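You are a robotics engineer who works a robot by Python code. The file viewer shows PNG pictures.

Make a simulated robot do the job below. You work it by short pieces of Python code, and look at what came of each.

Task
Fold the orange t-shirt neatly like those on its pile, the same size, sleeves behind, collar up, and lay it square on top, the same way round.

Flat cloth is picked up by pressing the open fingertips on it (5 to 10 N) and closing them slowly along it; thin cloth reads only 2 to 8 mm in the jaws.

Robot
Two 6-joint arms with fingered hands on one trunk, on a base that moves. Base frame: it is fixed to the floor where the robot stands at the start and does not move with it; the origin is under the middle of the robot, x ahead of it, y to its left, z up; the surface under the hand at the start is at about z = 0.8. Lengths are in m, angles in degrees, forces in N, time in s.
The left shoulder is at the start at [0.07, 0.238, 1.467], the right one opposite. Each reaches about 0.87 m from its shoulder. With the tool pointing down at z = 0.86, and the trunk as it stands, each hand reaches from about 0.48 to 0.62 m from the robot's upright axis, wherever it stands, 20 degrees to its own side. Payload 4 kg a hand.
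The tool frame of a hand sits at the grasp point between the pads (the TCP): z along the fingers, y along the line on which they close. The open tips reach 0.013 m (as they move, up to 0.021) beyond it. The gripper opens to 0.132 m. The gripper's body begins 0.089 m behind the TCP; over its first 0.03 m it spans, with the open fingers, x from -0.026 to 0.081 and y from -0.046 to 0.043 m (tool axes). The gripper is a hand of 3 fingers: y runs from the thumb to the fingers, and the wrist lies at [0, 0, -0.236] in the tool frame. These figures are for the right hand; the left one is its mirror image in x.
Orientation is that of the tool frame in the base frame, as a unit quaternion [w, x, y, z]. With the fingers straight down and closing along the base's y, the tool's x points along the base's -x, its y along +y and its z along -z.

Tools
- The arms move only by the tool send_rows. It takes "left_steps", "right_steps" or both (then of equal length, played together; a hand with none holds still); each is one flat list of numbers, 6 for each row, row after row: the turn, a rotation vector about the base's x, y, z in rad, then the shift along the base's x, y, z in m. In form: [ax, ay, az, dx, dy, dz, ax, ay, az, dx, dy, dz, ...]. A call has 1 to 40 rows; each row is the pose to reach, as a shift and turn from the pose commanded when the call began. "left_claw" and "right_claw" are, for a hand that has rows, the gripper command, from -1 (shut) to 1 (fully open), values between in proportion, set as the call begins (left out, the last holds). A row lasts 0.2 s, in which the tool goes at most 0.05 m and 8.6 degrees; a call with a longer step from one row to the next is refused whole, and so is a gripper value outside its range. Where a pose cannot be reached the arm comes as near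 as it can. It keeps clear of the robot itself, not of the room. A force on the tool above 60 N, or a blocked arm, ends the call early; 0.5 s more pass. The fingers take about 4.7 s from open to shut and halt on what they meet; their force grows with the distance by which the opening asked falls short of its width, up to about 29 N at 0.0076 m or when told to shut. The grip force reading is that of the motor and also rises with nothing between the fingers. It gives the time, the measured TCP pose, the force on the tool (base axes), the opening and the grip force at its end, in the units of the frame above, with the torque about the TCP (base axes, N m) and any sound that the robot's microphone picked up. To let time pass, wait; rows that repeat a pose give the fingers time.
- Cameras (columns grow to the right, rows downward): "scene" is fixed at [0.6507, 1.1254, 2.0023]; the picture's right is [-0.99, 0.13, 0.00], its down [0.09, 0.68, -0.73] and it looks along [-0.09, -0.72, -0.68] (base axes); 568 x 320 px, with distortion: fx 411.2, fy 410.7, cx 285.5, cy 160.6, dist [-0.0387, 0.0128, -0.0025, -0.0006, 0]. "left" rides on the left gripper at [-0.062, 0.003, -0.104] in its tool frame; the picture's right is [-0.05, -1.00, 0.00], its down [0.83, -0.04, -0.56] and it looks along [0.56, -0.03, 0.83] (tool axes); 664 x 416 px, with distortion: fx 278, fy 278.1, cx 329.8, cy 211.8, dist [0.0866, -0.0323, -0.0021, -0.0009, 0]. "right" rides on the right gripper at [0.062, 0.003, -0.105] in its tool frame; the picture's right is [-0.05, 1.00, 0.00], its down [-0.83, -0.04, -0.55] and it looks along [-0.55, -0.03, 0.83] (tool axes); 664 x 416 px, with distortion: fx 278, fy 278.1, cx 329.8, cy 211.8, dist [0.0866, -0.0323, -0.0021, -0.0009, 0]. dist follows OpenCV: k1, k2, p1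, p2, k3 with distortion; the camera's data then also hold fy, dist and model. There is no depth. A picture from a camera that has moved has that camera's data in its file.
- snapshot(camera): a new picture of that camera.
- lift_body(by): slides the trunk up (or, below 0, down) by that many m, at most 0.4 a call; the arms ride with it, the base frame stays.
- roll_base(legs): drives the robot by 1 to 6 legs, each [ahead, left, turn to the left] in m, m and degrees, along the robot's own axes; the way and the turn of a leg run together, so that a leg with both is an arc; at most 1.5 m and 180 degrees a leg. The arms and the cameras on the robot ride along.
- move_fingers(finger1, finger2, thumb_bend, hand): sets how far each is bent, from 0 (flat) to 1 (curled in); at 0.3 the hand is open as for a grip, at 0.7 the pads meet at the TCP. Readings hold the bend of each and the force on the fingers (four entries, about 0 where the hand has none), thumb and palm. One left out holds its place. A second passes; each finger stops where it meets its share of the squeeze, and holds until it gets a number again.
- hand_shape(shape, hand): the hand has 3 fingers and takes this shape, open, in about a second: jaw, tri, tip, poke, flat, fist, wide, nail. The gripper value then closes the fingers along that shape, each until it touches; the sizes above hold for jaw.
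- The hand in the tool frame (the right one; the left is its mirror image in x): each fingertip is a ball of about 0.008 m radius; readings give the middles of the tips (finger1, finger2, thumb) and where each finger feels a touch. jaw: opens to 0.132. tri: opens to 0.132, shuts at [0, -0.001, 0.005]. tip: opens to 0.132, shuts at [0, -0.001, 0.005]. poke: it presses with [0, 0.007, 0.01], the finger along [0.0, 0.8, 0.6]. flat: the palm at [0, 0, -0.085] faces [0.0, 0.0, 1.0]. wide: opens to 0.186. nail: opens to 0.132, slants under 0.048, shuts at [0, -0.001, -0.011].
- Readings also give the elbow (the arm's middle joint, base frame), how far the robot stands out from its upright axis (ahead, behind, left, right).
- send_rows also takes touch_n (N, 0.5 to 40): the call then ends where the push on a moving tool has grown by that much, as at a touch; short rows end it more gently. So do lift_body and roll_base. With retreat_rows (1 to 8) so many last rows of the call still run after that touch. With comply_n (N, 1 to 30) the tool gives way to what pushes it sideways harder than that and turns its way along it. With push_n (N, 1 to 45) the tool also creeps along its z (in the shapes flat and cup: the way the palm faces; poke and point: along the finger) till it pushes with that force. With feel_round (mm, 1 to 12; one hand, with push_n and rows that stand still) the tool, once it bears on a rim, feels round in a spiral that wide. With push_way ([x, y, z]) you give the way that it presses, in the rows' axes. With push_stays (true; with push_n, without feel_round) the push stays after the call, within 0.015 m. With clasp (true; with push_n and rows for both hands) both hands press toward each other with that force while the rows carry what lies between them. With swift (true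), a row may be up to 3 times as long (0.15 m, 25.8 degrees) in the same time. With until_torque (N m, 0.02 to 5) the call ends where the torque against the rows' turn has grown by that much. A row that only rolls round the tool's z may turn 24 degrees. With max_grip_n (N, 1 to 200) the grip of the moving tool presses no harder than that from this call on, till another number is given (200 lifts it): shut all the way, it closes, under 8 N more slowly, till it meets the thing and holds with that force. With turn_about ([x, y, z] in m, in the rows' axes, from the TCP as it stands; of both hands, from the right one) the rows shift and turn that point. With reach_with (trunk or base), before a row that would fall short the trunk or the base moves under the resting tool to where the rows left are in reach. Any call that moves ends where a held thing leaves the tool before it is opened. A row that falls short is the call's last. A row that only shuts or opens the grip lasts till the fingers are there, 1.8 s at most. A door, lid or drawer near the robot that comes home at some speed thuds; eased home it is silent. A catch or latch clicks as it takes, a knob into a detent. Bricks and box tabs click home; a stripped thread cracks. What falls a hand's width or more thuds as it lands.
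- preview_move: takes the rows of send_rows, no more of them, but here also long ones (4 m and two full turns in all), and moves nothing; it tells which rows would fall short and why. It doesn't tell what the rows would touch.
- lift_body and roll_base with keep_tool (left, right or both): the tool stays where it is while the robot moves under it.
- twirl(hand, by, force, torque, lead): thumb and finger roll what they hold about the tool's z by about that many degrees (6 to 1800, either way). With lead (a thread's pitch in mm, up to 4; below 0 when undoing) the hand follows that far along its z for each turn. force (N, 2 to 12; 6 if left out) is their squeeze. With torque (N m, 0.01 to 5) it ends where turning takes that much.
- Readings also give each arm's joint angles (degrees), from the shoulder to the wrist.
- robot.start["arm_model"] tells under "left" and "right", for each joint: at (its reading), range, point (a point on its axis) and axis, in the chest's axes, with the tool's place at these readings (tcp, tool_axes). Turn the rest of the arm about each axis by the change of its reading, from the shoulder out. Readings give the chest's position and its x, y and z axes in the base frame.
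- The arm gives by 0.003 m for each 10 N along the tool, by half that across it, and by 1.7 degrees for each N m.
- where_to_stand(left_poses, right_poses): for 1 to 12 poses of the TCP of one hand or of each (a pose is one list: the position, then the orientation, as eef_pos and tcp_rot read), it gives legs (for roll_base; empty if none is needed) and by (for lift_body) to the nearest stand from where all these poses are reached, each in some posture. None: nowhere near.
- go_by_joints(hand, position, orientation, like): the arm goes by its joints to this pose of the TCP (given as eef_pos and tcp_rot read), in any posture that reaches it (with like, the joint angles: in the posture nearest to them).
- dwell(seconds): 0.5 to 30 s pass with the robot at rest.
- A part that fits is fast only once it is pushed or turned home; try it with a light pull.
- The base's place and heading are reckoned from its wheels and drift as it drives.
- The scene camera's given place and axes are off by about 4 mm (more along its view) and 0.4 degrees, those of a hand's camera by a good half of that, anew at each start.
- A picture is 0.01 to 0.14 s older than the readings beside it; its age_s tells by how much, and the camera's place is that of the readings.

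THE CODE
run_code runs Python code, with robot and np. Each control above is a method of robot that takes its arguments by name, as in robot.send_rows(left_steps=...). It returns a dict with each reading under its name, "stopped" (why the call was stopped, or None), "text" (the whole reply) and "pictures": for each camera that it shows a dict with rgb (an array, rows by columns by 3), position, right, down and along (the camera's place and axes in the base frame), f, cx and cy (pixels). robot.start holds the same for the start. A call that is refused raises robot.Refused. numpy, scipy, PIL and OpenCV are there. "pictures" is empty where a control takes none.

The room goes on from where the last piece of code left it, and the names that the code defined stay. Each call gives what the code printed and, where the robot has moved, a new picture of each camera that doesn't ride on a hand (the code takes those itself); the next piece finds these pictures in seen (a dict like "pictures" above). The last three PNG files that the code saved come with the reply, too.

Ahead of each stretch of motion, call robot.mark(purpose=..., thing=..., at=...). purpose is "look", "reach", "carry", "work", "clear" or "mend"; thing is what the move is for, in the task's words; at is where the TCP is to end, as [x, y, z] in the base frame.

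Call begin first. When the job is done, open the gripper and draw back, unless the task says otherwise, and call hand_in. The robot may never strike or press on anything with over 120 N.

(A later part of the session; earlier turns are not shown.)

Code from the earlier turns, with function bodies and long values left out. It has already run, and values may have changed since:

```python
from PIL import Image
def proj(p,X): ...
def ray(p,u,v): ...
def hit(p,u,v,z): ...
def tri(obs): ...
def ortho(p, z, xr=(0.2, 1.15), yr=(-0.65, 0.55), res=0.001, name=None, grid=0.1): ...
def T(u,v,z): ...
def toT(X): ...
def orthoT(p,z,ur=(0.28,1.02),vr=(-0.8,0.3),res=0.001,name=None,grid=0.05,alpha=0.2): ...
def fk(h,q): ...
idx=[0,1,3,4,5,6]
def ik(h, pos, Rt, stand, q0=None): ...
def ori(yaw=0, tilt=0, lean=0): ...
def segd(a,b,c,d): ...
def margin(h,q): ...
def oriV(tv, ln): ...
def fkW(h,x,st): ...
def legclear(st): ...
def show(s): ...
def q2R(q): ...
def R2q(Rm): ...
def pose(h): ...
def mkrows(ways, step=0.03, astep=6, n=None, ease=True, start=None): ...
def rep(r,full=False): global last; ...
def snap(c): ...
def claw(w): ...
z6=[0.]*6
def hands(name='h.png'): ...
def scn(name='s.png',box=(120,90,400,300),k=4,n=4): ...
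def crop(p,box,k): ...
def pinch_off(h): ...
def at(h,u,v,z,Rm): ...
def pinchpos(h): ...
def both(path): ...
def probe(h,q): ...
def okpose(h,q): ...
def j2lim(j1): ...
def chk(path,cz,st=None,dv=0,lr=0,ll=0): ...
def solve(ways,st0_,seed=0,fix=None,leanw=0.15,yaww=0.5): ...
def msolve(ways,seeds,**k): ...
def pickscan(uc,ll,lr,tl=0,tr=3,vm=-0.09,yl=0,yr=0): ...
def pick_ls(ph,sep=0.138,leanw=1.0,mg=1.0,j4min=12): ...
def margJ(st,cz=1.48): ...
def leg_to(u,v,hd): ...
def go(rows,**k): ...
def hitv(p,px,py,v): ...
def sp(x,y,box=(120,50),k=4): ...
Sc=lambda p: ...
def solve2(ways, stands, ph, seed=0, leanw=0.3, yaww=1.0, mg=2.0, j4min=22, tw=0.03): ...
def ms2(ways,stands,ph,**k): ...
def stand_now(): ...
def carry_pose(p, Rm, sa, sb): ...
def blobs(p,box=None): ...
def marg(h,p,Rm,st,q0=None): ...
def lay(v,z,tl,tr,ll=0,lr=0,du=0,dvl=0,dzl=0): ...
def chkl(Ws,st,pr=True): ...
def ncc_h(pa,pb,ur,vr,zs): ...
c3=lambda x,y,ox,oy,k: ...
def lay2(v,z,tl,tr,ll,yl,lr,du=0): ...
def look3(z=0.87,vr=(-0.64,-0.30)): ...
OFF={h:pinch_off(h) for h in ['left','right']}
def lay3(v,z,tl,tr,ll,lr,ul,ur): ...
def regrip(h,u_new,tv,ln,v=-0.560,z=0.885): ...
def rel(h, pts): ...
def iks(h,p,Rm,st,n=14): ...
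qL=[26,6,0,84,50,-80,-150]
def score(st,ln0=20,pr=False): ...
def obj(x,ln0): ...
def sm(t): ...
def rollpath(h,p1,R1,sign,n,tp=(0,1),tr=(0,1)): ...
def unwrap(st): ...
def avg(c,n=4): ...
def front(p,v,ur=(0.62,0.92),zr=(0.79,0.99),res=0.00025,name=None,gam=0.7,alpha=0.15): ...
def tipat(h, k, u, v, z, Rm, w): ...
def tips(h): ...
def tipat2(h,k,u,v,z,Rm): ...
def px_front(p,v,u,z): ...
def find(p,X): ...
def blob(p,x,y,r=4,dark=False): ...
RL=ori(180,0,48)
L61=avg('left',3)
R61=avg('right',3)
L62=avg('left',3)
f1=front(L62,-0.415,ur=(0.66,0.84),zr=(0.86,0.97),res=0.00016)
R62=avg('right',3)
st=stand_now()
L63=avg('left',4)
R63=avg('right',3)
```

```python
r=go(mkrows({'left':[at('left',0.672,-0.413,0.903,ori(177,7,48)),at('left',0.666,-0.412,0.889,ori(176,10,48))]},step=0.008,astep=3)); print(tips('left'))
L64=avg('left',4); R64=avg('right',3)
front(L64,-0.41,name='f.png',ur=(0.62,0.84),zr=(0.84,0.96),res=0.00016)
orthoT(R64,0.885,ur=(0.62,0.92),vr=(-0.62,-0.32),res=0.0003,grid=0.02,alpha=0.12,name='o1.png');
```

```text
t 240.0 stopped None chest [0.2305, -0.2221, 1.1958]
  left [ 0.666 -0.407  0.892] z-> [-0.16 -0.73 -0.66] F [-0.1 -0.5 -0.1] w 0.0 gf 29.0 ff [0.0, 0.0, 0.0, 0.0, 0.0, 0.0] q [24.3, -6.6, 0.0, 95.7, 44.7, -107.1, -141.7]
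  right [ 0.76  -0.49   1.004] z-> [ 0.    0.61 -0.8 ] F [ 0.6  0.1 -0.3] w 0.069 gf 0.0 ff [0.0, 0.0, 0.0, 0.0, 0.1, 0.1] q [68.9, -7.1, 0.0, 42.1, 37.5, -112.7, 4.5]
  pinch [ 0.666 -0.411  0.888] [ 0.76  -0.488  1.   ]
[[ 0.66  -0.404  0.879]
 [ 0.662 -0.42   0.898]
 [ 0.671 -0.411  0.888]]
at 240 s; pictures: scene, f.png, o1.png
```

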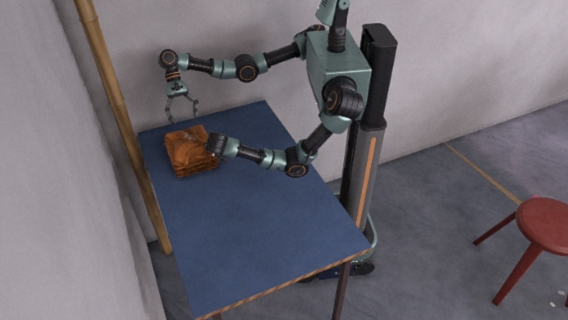

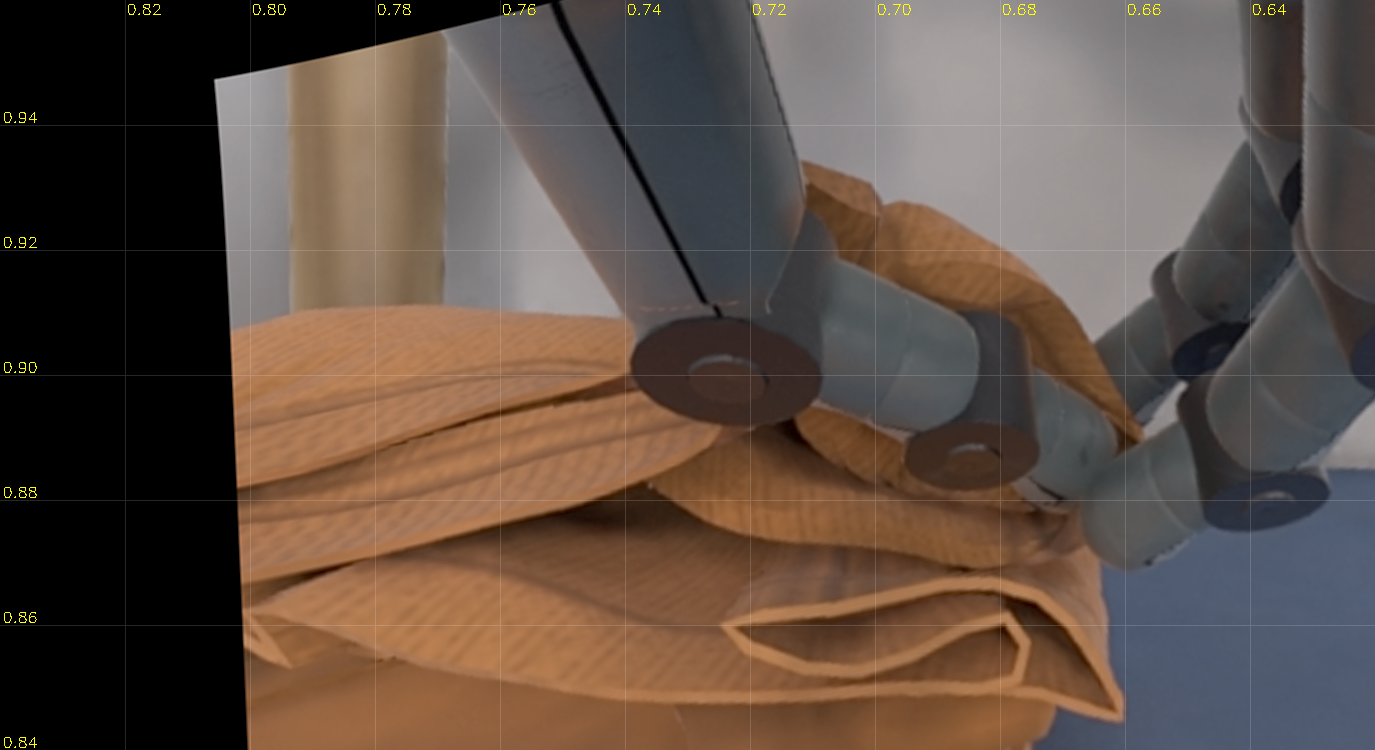

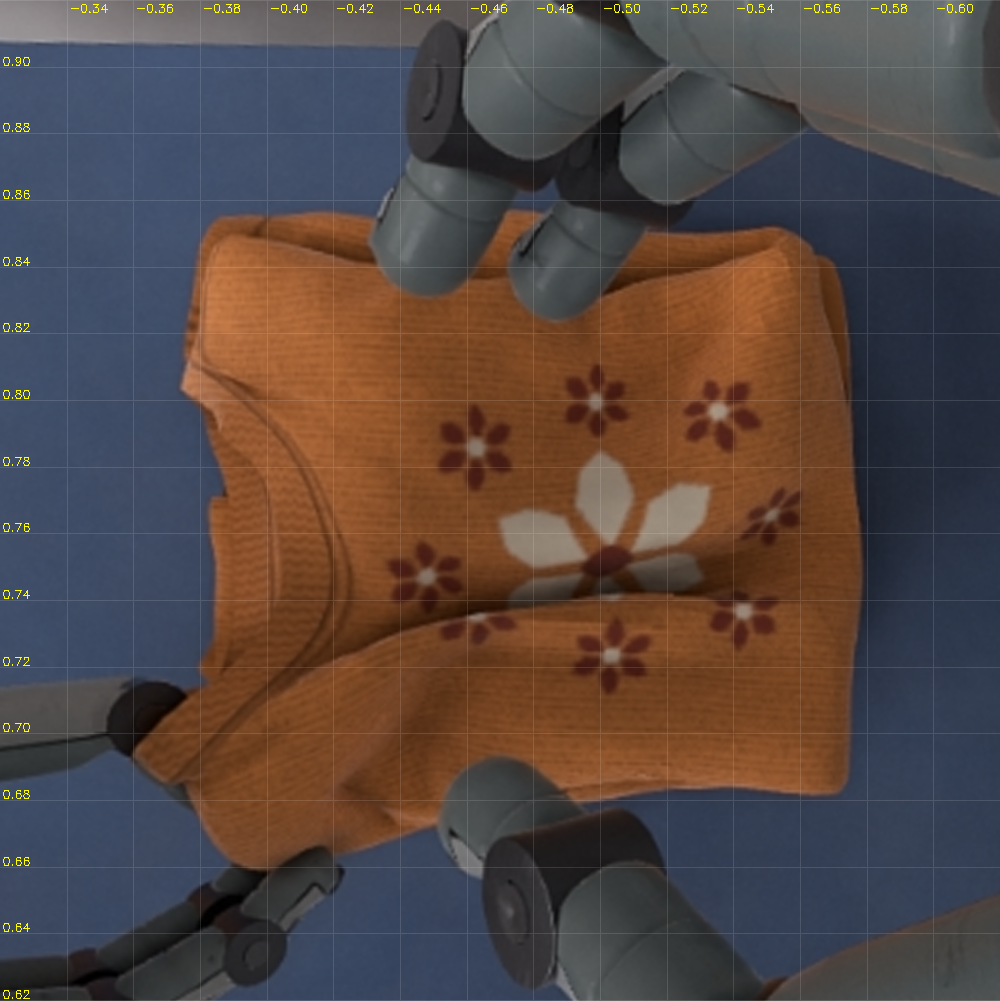

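```python
RL=ori(176,10,48)
r=go(mkrows({'left':[at('left',0.678,-0.413,0.889,RL)]},n=3))
r=rep(robot.send_rows(left_steps=z6,left_claw=claw(0.014)))
p,Rm=pose('left'); t=toT(p)
robot.mark(purpose='clear',thing='orange t-shirt',at=[float(x) for x in T(0.74,-0.30,0.915)])
r=go(mkrows({'left':[(T(t[0]-0.002,t[1]+0.025,t[2]+0.001),Rm),(T(t[0]-0.002,t[1]+0.06,t[2]+0.006),Rm),(T(0.71,-0.31,0.908),ori(178,5,48))]},step=0.015))
r=go(mkrows({'left':[(T(0.755,-0.295,0.92),ori(180,0,48))]},step=0.015),left_claw=claw(0.11))
L65=avg('left',4); R65=avg('right',3); S65=scn(box=(150,105,235,185),k=11,n=8)
front(L65,-0.40,name='f.png',ur=(0.63,0.90),zr=(0.79,0.95),res=0.0002)
orthoT(R65,0.885,ur=(0.62,0.92),vr=(-0.62,-0.32),res=0.0003,grid=0.02,alpha=0.12,name='o1.png');
```

```text
t 240.9 stopped None chest [0.2305, -0.2222, 1.1958]
  left [ 0.679 -0.409  0.893] z-> [-0.17 -0.73 -0.66] F [-0.3 -0.2 -0.2] w 0.0 gf 29.0 ff [0.0, 0.1, 0.0, 0.0, 0.0, 0.0] q [26.5, -5.9, 0.0, 92.6, 45.2, -106.4, -142.2]
  right [ 0.76  -0.49   1.004] z-> [ 0.    0.61 -0.8 ] F [ 0.5 -0.1 -0.4] w 0.069 gf 0.0 ff [0.0, 0.0, 0.1, 0.0, 0.0, 0.0] q [68.8, -7.1, 0.0, 42.1, 37.5, -112.7, 4.5]
  pinch [ 0.679 -0.413  0.889] [ 0.76  -0.488  1.   ]
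t 242.1 stopped None chest [0.2305, -0.2222, 1.1958]
  left [ 0.679 -0.409  0.893] z-> [-0.17 -0.73 -0.66] F [-0.3 -0.3 -0.2] w 0.0149 gf 0.1 ff [0.0, 0.0, 0.0, 0.1, 0.0, 0.0] q [26.5, -5.9, 0.0, 92.7, 45.2, -106.3, -142.1]
  right [ 0.76  -0.49   1.004] z-> [ 0.    0.61 -0.8 ] F [ 0.4 -0.1 -0.1] w 0.069 gf 0.0 ff [0.0, 0.1, 0.1, 0.0, 0.0, 0.0] q [68.8, -7.1, 0.0, 42.1, 37.5, -112.7, 4.5]
t 244.6 stopped None chest [0.2304, -0.2217, 1.1958]
  left [ 0.71  -0.31   0.908] z-> [-0.09 -0.74 -0.67] F [-0.2 -0.4 -0.2] w 0.0147 gf 0.1 ff [0.0, 0.0, 0.1, 0.0, 0.0, 0.0] q [25.1, 12.2, 0.0, 97.1, 61.8, -103.2, -142.0]
  right [ 0.76  -0.49   1.004] z-> [ 0.    0.61 -0.8 ] F [ 0.3 -0.3 -0.2] w 0.069 gf 0.2 ff [0.0, 0.1, 0.1, 0.0, 0.0, 0.1] q [68.9, -7.1, 0.0, 42.0, 37.5, -112.7, 4.5]
  pinch [ 0.71  -0.313  0.905] [ 0.76  -0.487  1.   ]
t 246.2 stopped None chest [0.2305, -0.2217, 1.1958]
  left [ 0.755 -0.295  0.92 ] z-> [-0.   -0.74 -0.67] F [-0.1  0.   0. ] w 0.1101 gf 0.0 ff [0.1, 0.0, 0.1, 0.1, 0.0, 0.0] q [29.1, 15.0, 0.0, 92.4, 61.4, -99.1, -145.9]
  right [ 0.76  -0.49   1.004] z-> [ 0.    0.61 -0.8 ] F [ 0.5 -0.1 -0.1] w 0.069 gf 0.1 ff [0.1, 0.1, 0.1, 0.0, 0.1, 0.1] q [68.8, -7.1, 0.0, 42.1, 37.5, -112.8, 4.5]
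  pinch [ 0.755 -0.299  0.917] [ 0.76  -0.487  1.   ]
at 246 s; pictures: scene, s.png, f.png, o1.png
```

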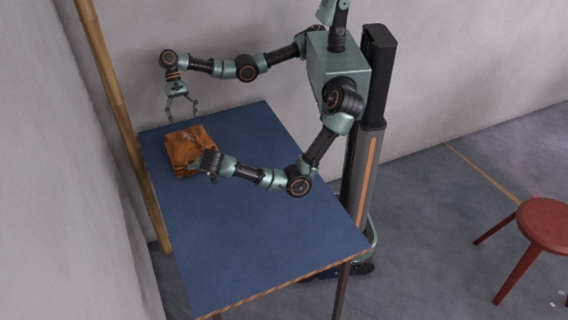

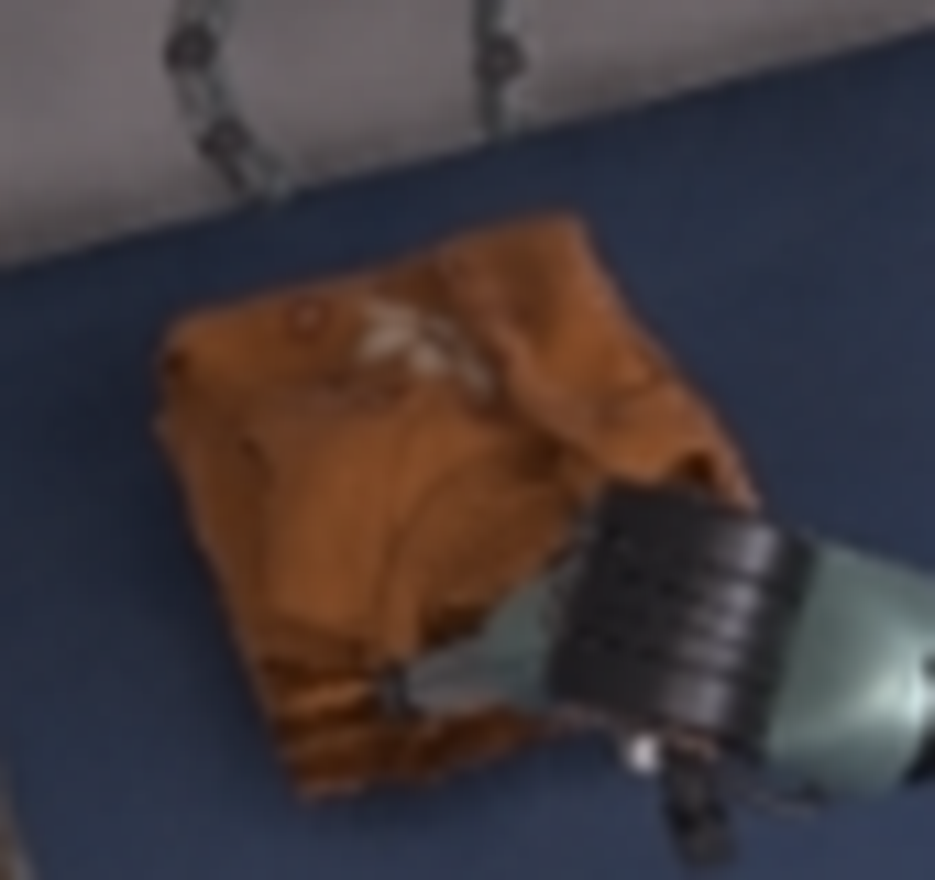

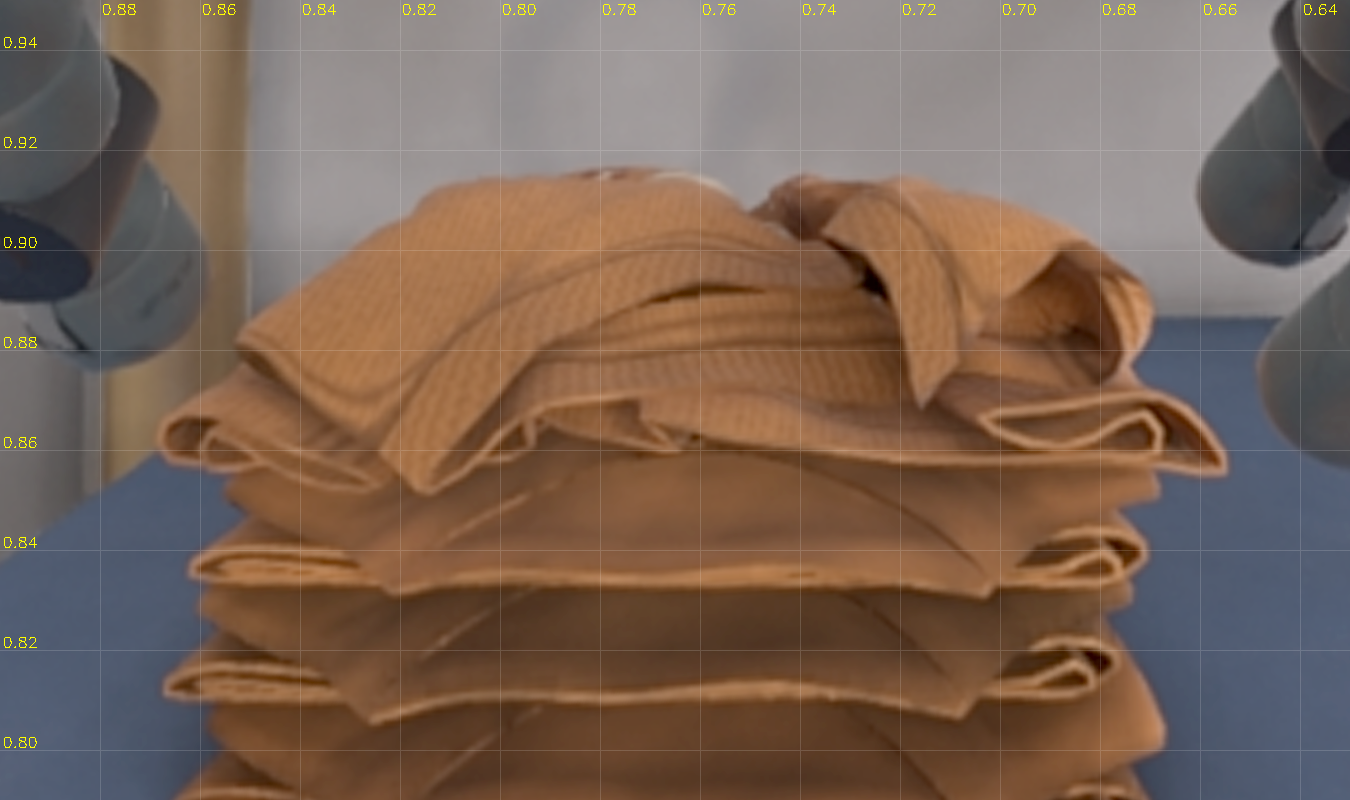

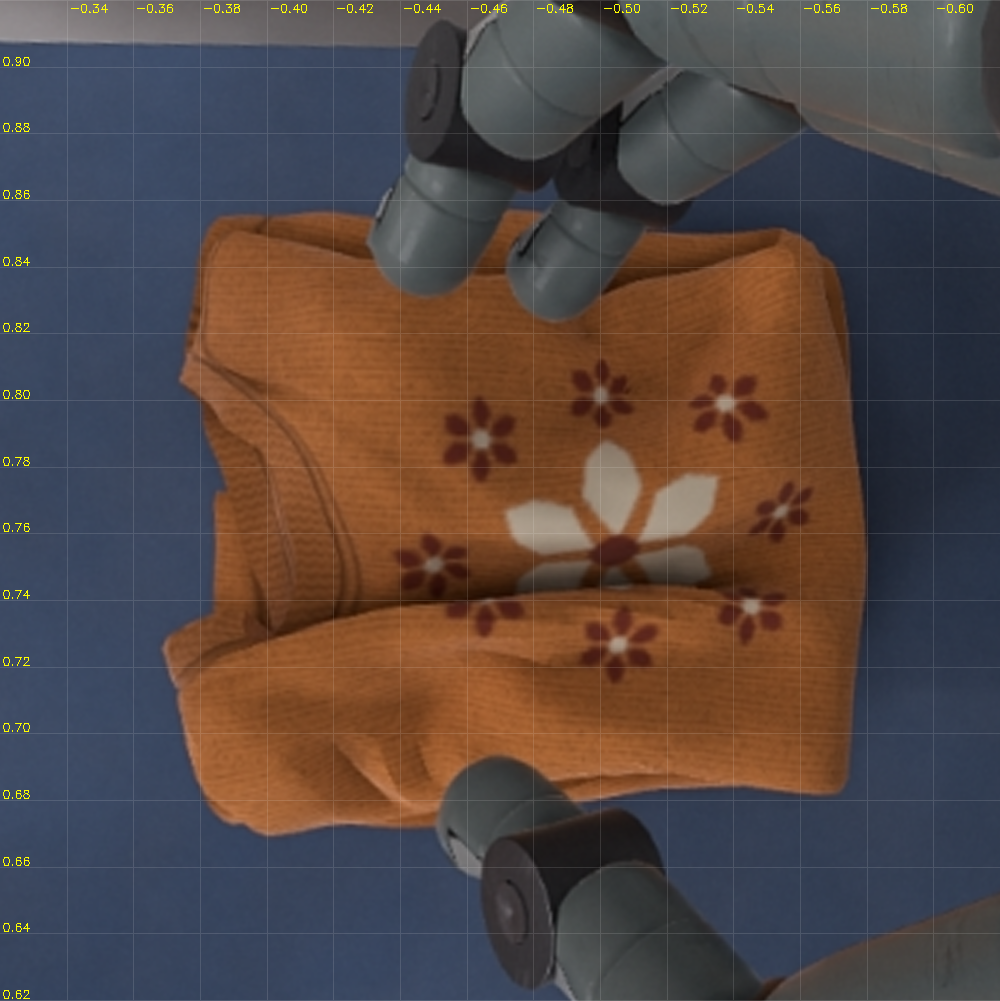

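```python
RR=ori(0,0,17)
robot.mark(purpose='mend',thing='pleat on the orange t-shirt',at=[float(x) for x in T(0.75,-0.463,0.897)])
r=go(mkrows({'right':[at('right',0.75,-0.468,0.945,ori(0,0,22)),at('right',0.748,-0.463,0.915,RR),at('right',0.748,-0.463,0.894,RR)]},step=0.016,astep=5),right_claw=claw(0.057)); print(tips('right'))
L66=avg('left',3); R66=avg('right',3)
if r:
    r=go(rel('right',[(0.001,0,0),(0.003,0,-0.001),(0.005,0,-0.002),(0.007,0,-0.003),(0.008,0,-0.003),(0.008,0,-0.003)]),right_claw=claw(0.09)); print(tips('right'))
L67=avg('left',3); R67=avg('right',3)
Image.fromarray(np.vstack([front(p,-0.44,ur=(0.63,0.90),zr=(0.83,0.95),res=0.00022) for p in (L66,L67)])).save('f.png')
Image.fromarray(np.hstack([orthoT(p,0.895,ur=(0.64,0.89),vr=(-0.58,-0.34),res=0.00035,grid=0.02,alpha=0.12) for p in (R66,R67)])).save('o1.png')
```

```text
t 248.4 stopped None chest [0.2303, -0.2213, 1.1958]
  left [ 0.755 -0.294  0.92 ] z-> [-0.   -0.74 -0.67] F [ 0.  -0.2 -0.1] w 0.1101 gf 0.1 ff [0.0, 0.1, 0.0, 0.0, 0.0, 0.0] q [29.1, 15.1, 0.0, 92.4, 61.5, -99.1, -145.9]
  right [ 0.748 -0.464  0.899] z-> [-0.    0.3  -0.95] F [ 1.  -0.3  0.4] w 0.0566 gf 0.0 ff [0.0, 0.0, 0.1, 0.1, 0.0, 0.0] q [56.7, -17.4, 0.0, 51.1, 8.6, -109.4, 1.1]
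  pinch [ 0.756 -0.298  0.917] [ 0.747 -0.463  0.895]
[[ 0.784 -0.452  0.897]
 [ 0.784 -0.474  0.89 ]
 [ 0.711 -0.464  0.895]]
t 249.8 stopped None chest [0.2303, -0.2213, 1.1958]
  left [ 0.755 -0.294  0.92 ] z-> [-0.   -0.74 -0.67] F [-0.2 -0.2 -0.2] w 0.1101 gf 0.1 ff [0.1, 0.0, 0.0, 0.0, 0.0, 0.1] q [29.1, 15.1, 0.0, 92.4, 61.5, -99.1, -145.9]
  right [ 0.756 -0.464  0.896] z-> [-0.    0.3  -0.95] F [0.3 0.  0.2] w 0.0894 gf 0.0 ff [0.0, 0.1, 0.0, 0.0, 0.0, 0.1] q [58.8, -17.0, 0.0, 46.7, 9.2, -107.0, 1.0]
  pinch [ 0.756 -0.298  0.917] [ 0.755 -0.463  0.891]
[[ 0.809 -0.451  0.894]
 [ 0.808 -0.474  0.887]
 [ 0.701 -0.463  0.892]]
at 250 s; pictures: scene, f.png, o1.png
```

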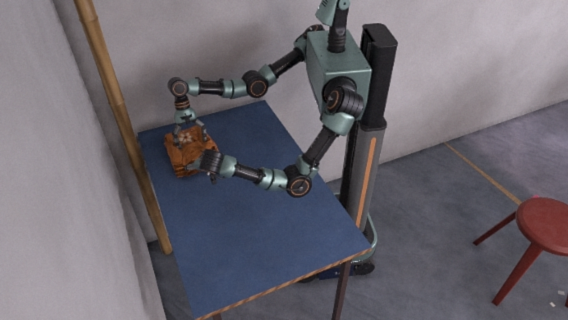

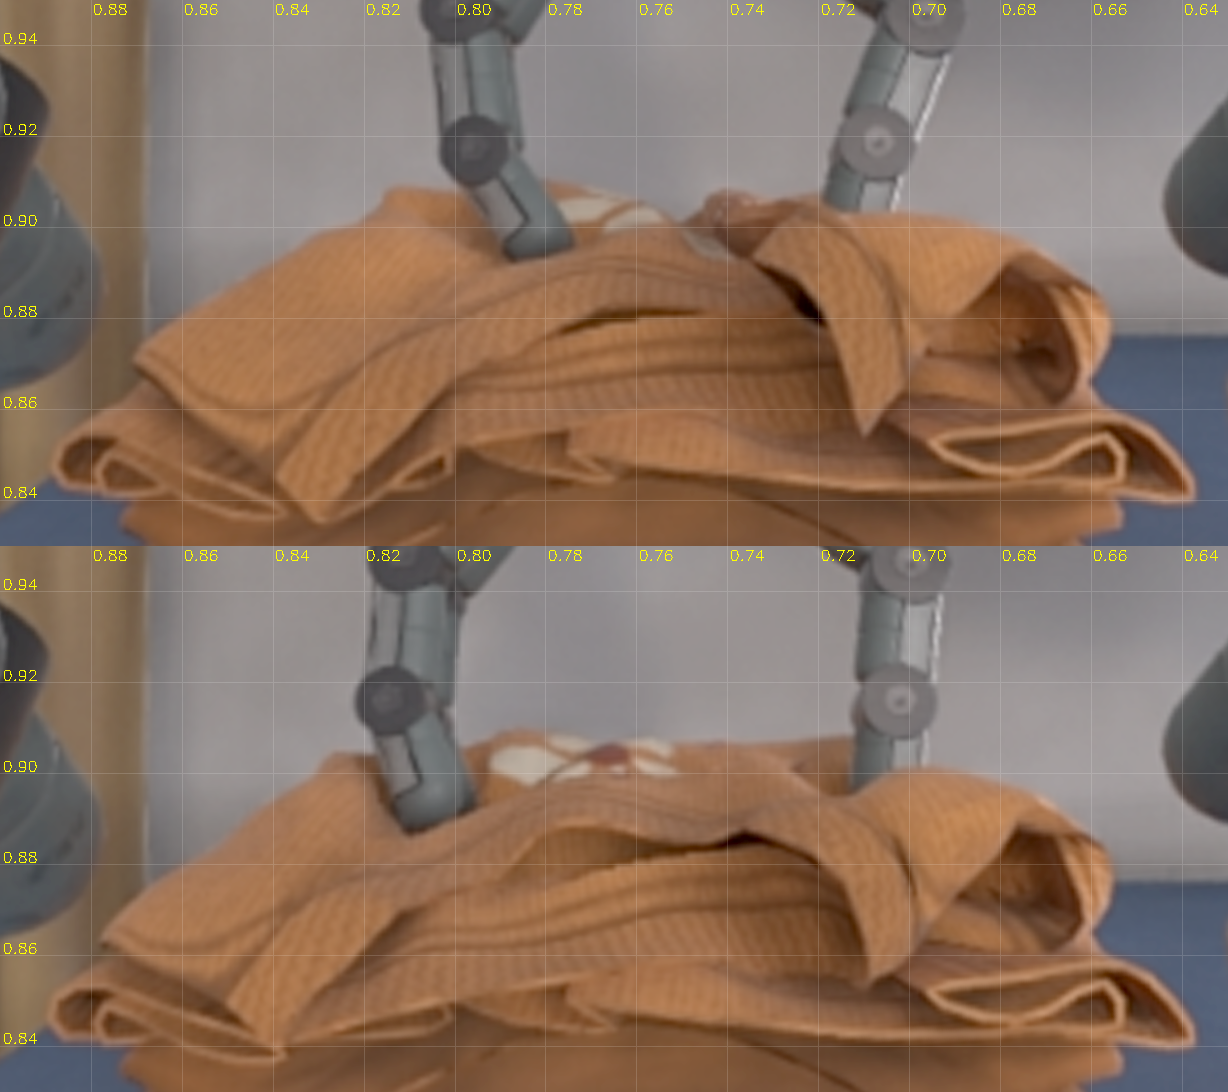

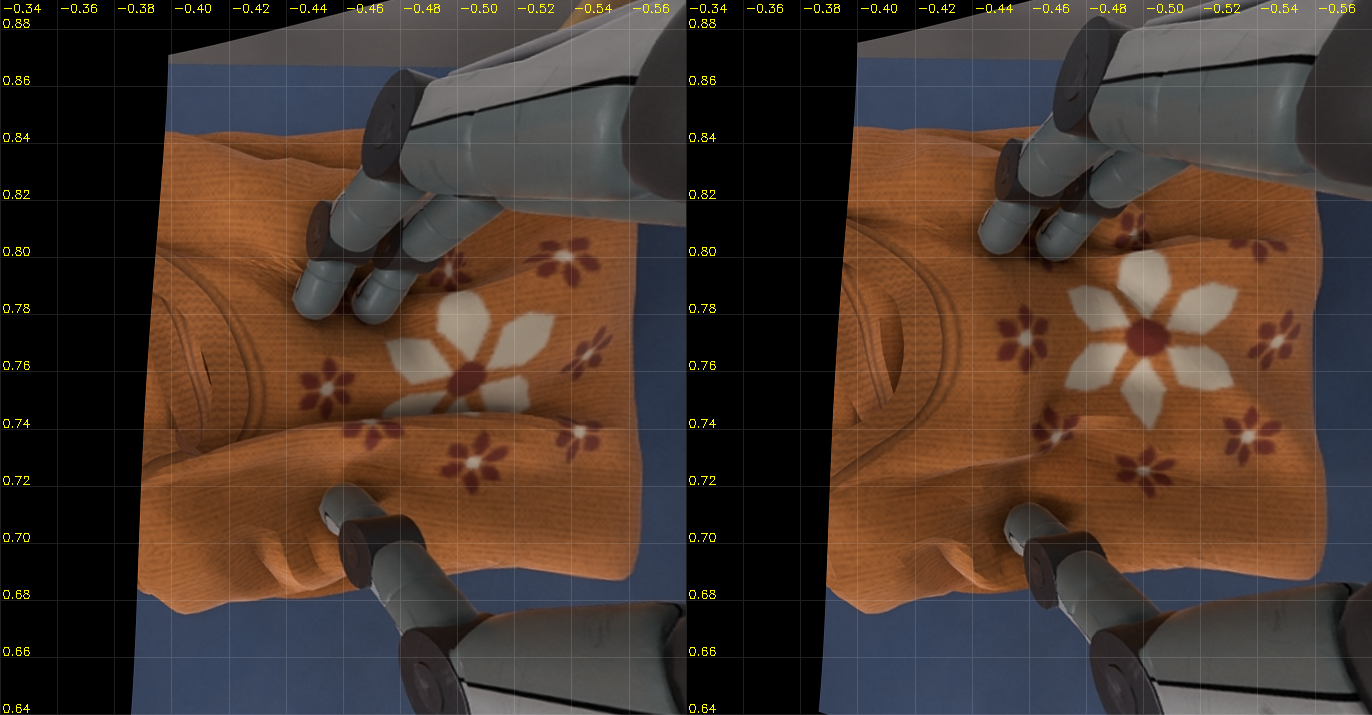

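```python
robot.mark(purpose='clear',thing='orange t-shirt',at=[float(x) for x in T(0.76,-0.49,1.0)])
r=go(mkrows({'right':[at('right',0.755,-0.464,0.925,ori(0,0,18)),at('right',0.757,-0.472,0.96,ori(0,0,26)),at('right',0.76,-0.487,1.0,ori(0,0,38))]},step=0.018,astep=5))
L68=avg('left',4); R68=avg('right',4); S68=scn(box=(150,105,235,185),k=11,n=8)
front(L68,-0.40,name='f.png',ur=(0.63,0.90),zr=(0.79,0.95),res=0.0002)
orthoT(R68,0.885,ur=(0.62,0.92),vr=(-0.62,-0.32),res=0.0003,grid=0.02,alpha=0.12,name='o1.png');
```

```text
t 252.4 stopped None chest [0.2305, -0.2217, 1.1958]
  left [ 0.755 -0.295  0.92 ] z-> [-0.   -0.74 -0.67] F [ 0.1 -0.1  0. ] w 0.1101 gf 0.0 ff [0.0, 0.0, 0.0, 0.0, 0.0, 0.1] q [29.1, 15.1, 0.0, 92.4, 61.5, -99.1, -145.9]
  right [ 0.76  -0.49   1.003] z-> [ 0.    0.61 -0.79] F [ 0.4 -0.  -0.1] w 0.0894 gf 0.0 ff [0.1, 0.0, 0.1, 0.0, 0.0, 0.0] q [68.8, -7.0, 0.0, 41.8, 37.9, -112.8, 4.3]
  pinch [ 0.755 -0.298  0.917] [ 0.759 -0.488  1.   ]
at 252 s; pictures: scene, s.png, f.png, o1.png
```

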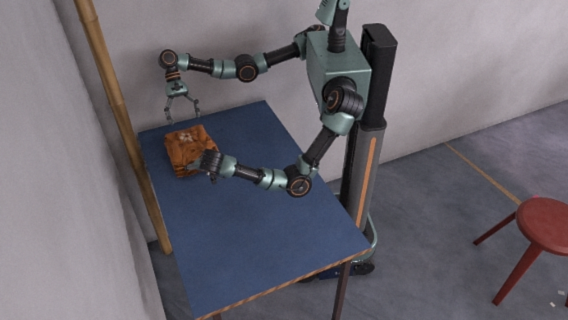

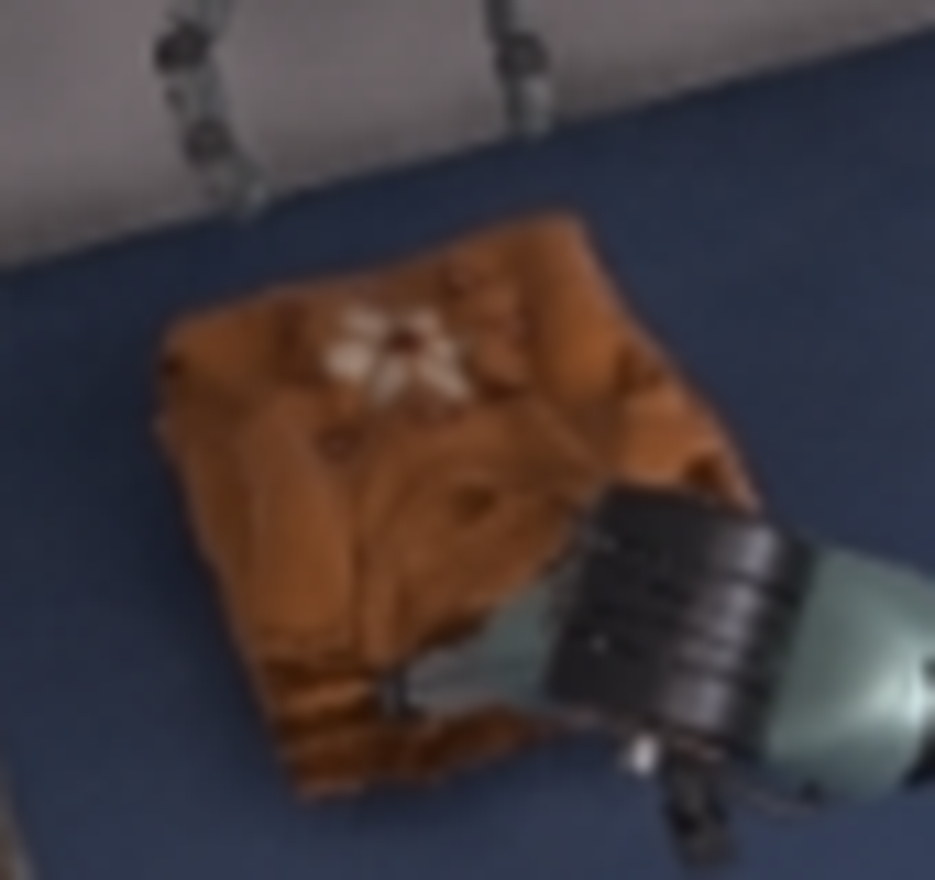

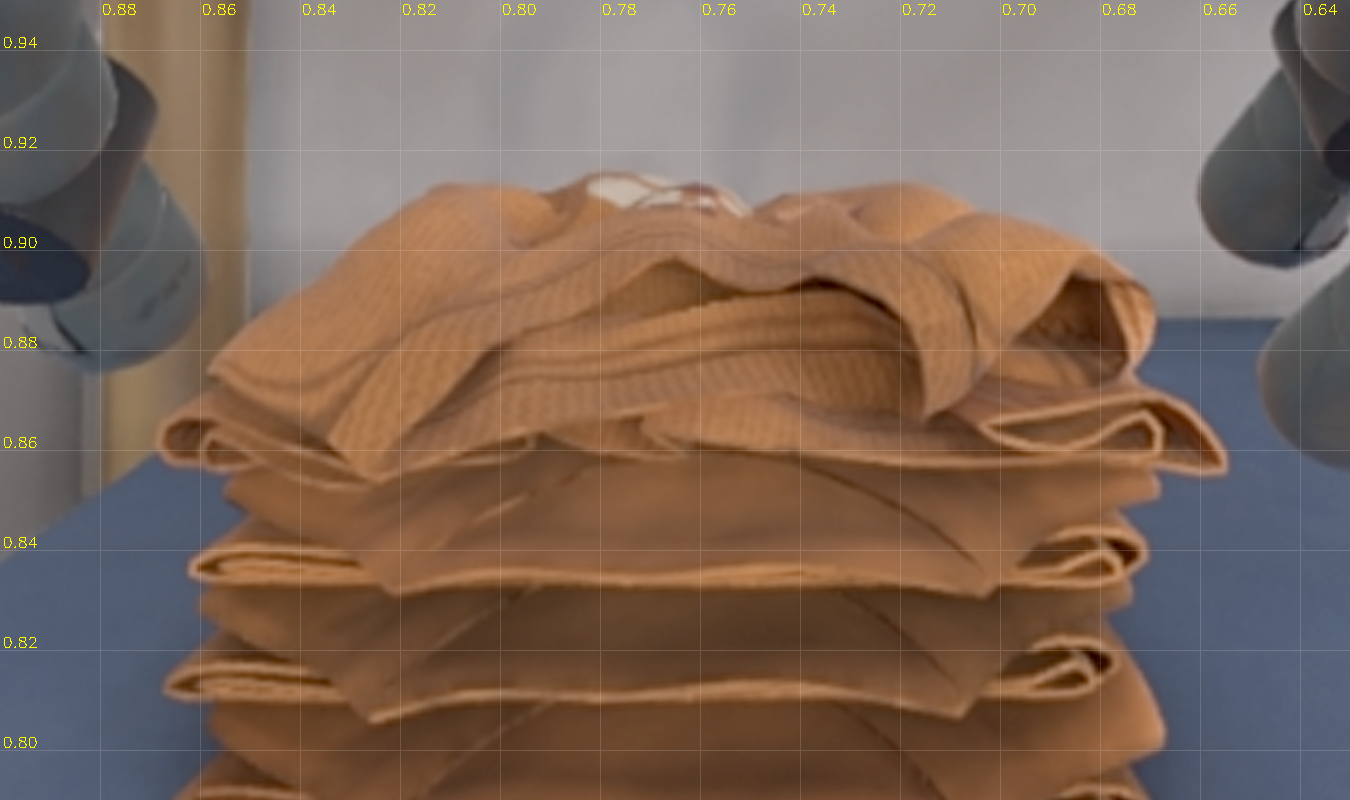

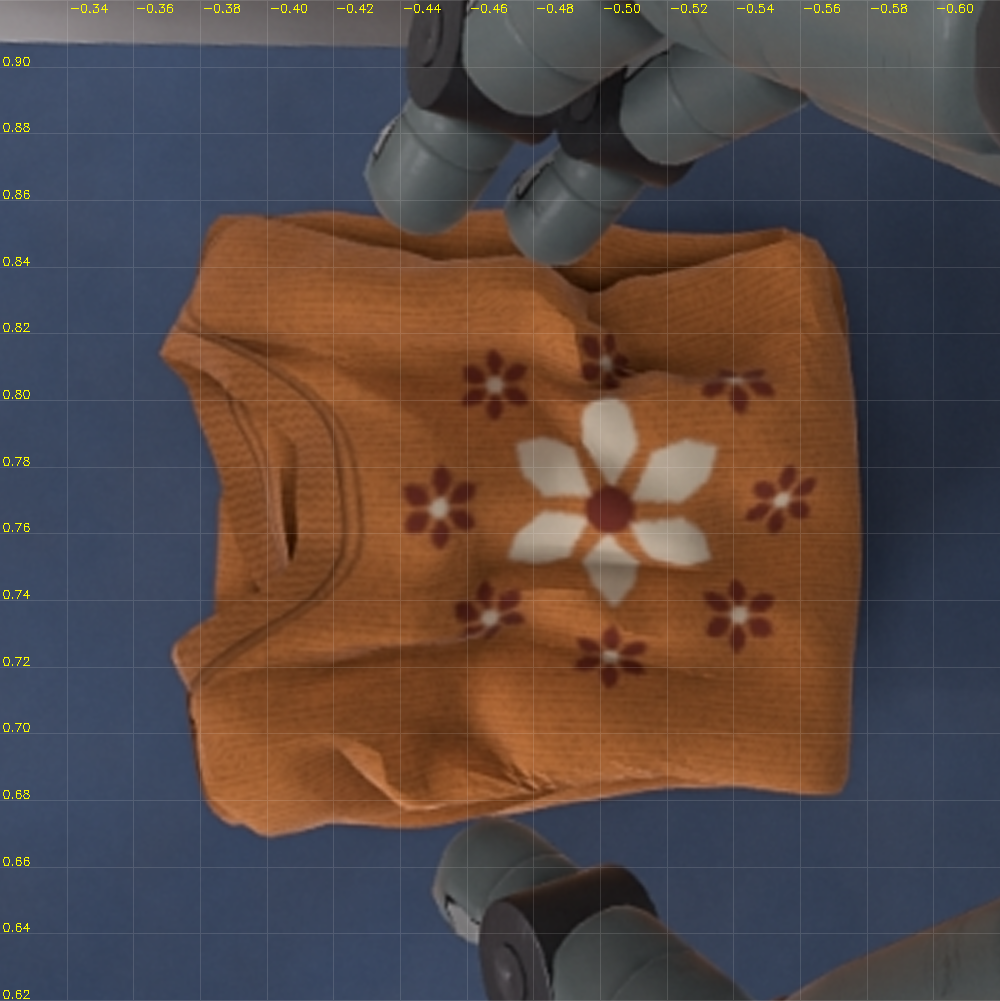

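```python
pl,Rl=pose('left'); pr_,Rr=pose('right')
robot.mark(purpose='clear',thing='orange t-shirt on its pile',at=[float(x) for x in pr_+[-0.24,0,0.03]])
r=go(mkrows({'left':[(pl+T(0,0.03,0.07),Rl)],'right':[(pr_+T(0.005,0,0.03),ori(0,0,40))]},n=5),left_claw=1,right_claw=1)
L69=avg('left',4); R69=avg('right',4)
r=rep(robot.roll_base(legs=[[-0.24,0,0]]))
S70=scn(box=(150,105,235,185),k=11,n=10)
orthoT(R69,0.885,ur=(0.62,0.92),vr=(-0.62,-0.32),res=0.0003,grid=0.02,alpha=0.12,name='o1.png')
Image.fromarray(np.hstack([np.rot90(L69['rgb'],2),R69['rgb']])).save('h.png')
```

```text
t 254.0 stopped None chest [0.2306, -0.2215, 1.1958]
  left [ 0.755 -0.265  0.99 ] z-> [-0.   -0.74 -0.67] F [-0.  -0.1 -0.1] w 0.1318 gf 0.1 ff [0.0, 0.0, 0.0, 0.0, 0.0, 0.0] q [34.5, 21.5, 0.0, 96.2, 69.6, -103.9, -138.0]
  right [ 0.765 -0.49   1.034] z-> [-0.01  0.64 -0.77] F [ 0.1 -0.  -0.4] w 0.1318 gf 0.1 ff [0.0, 0.0, 0.1, 0.1, 0.1, 0.0] q [73.8, -6.2, 0.0, 36.3, 41.2, -112.5, 4.9]
  pinch [ 0.757 -0.268  0.987] [ 0.764 -0.487  1.03 ]
t 256.4 stopped None chest [-0.0113, -0.2256, 1.1958]
  left [ 0.523 -0.196  0.989] z-> [ 0.   -0.74 -0.67] F [-0.1 -0.2  0. ] w 0.1318 gf 0.0 ff [0.1, 0.0, 0.1, 0.1, 0.0, 0.0] q [34.4, 21.6, 0.0, 96.2, 69.6, -103.9, -138.1]
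  right [ 0.533 -0.421  1.033] z-> [-0.01  0.64 -0.76] F [ 0.3 -0.2 -0.5] w 0.1318 gf 0.1 ff [0.1, 0.0, 0.1, 0.0, 0.0, 0.1] q [74.0, -6.2, 0.0, 35.9, 41.2, -112.4, 4.7]
at 256 s; pictures: scene, s.png, o1.png, h.png
```

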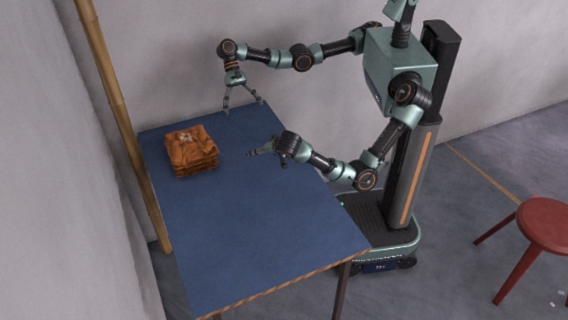

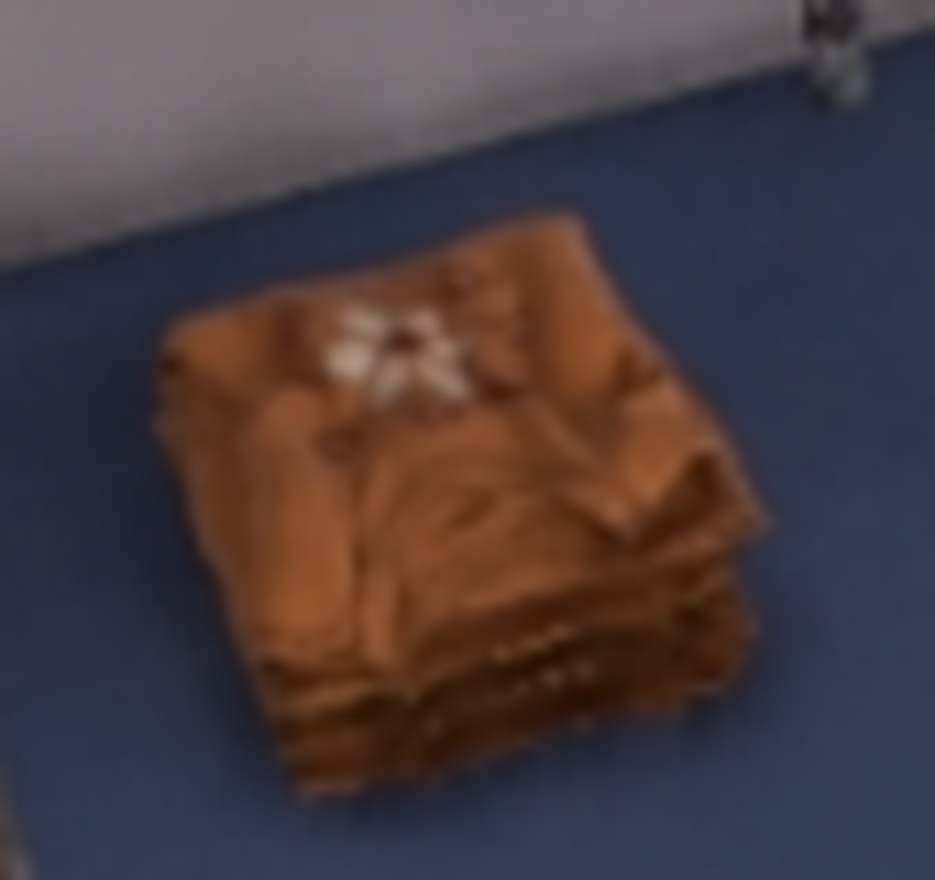

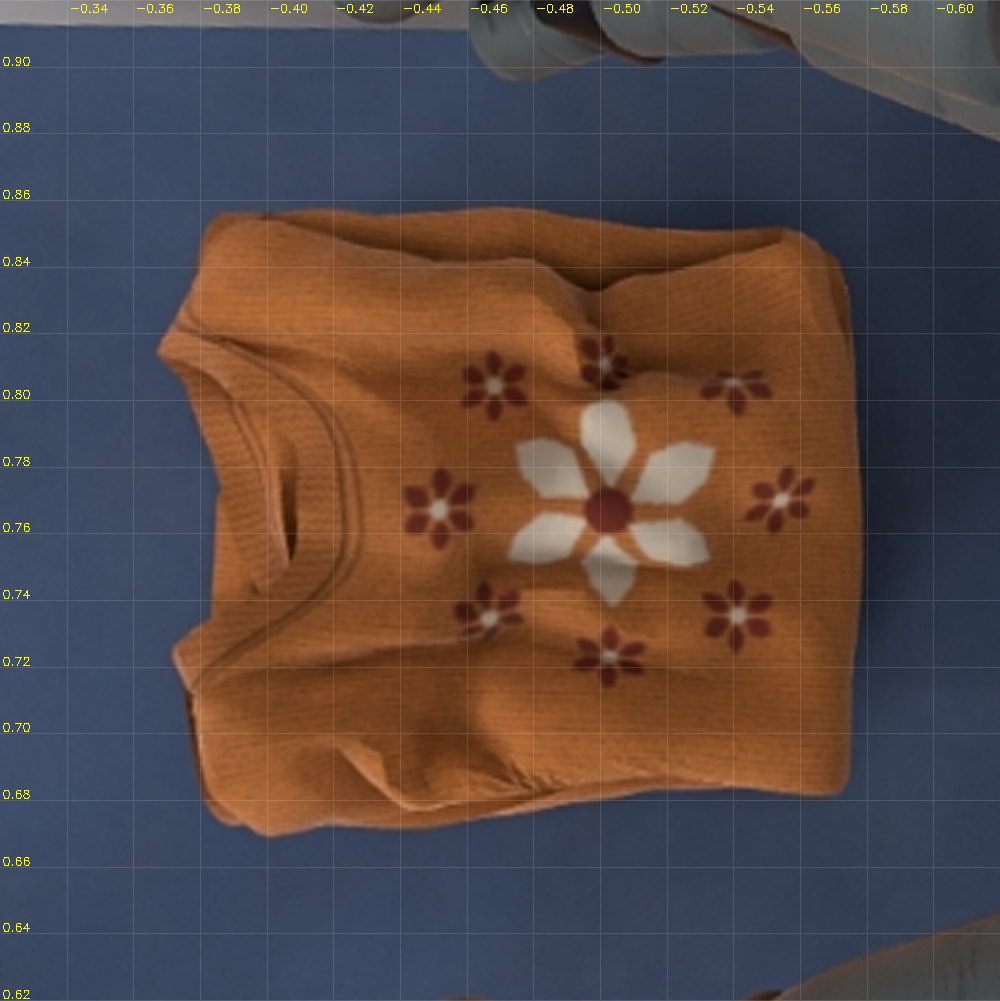

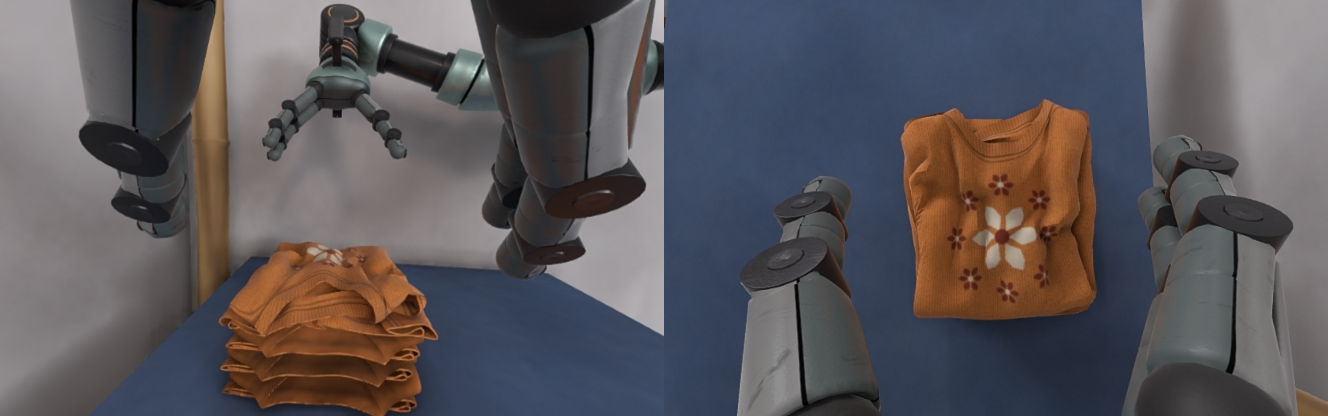

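Request:
hand_in()

```text
Handed in.
```

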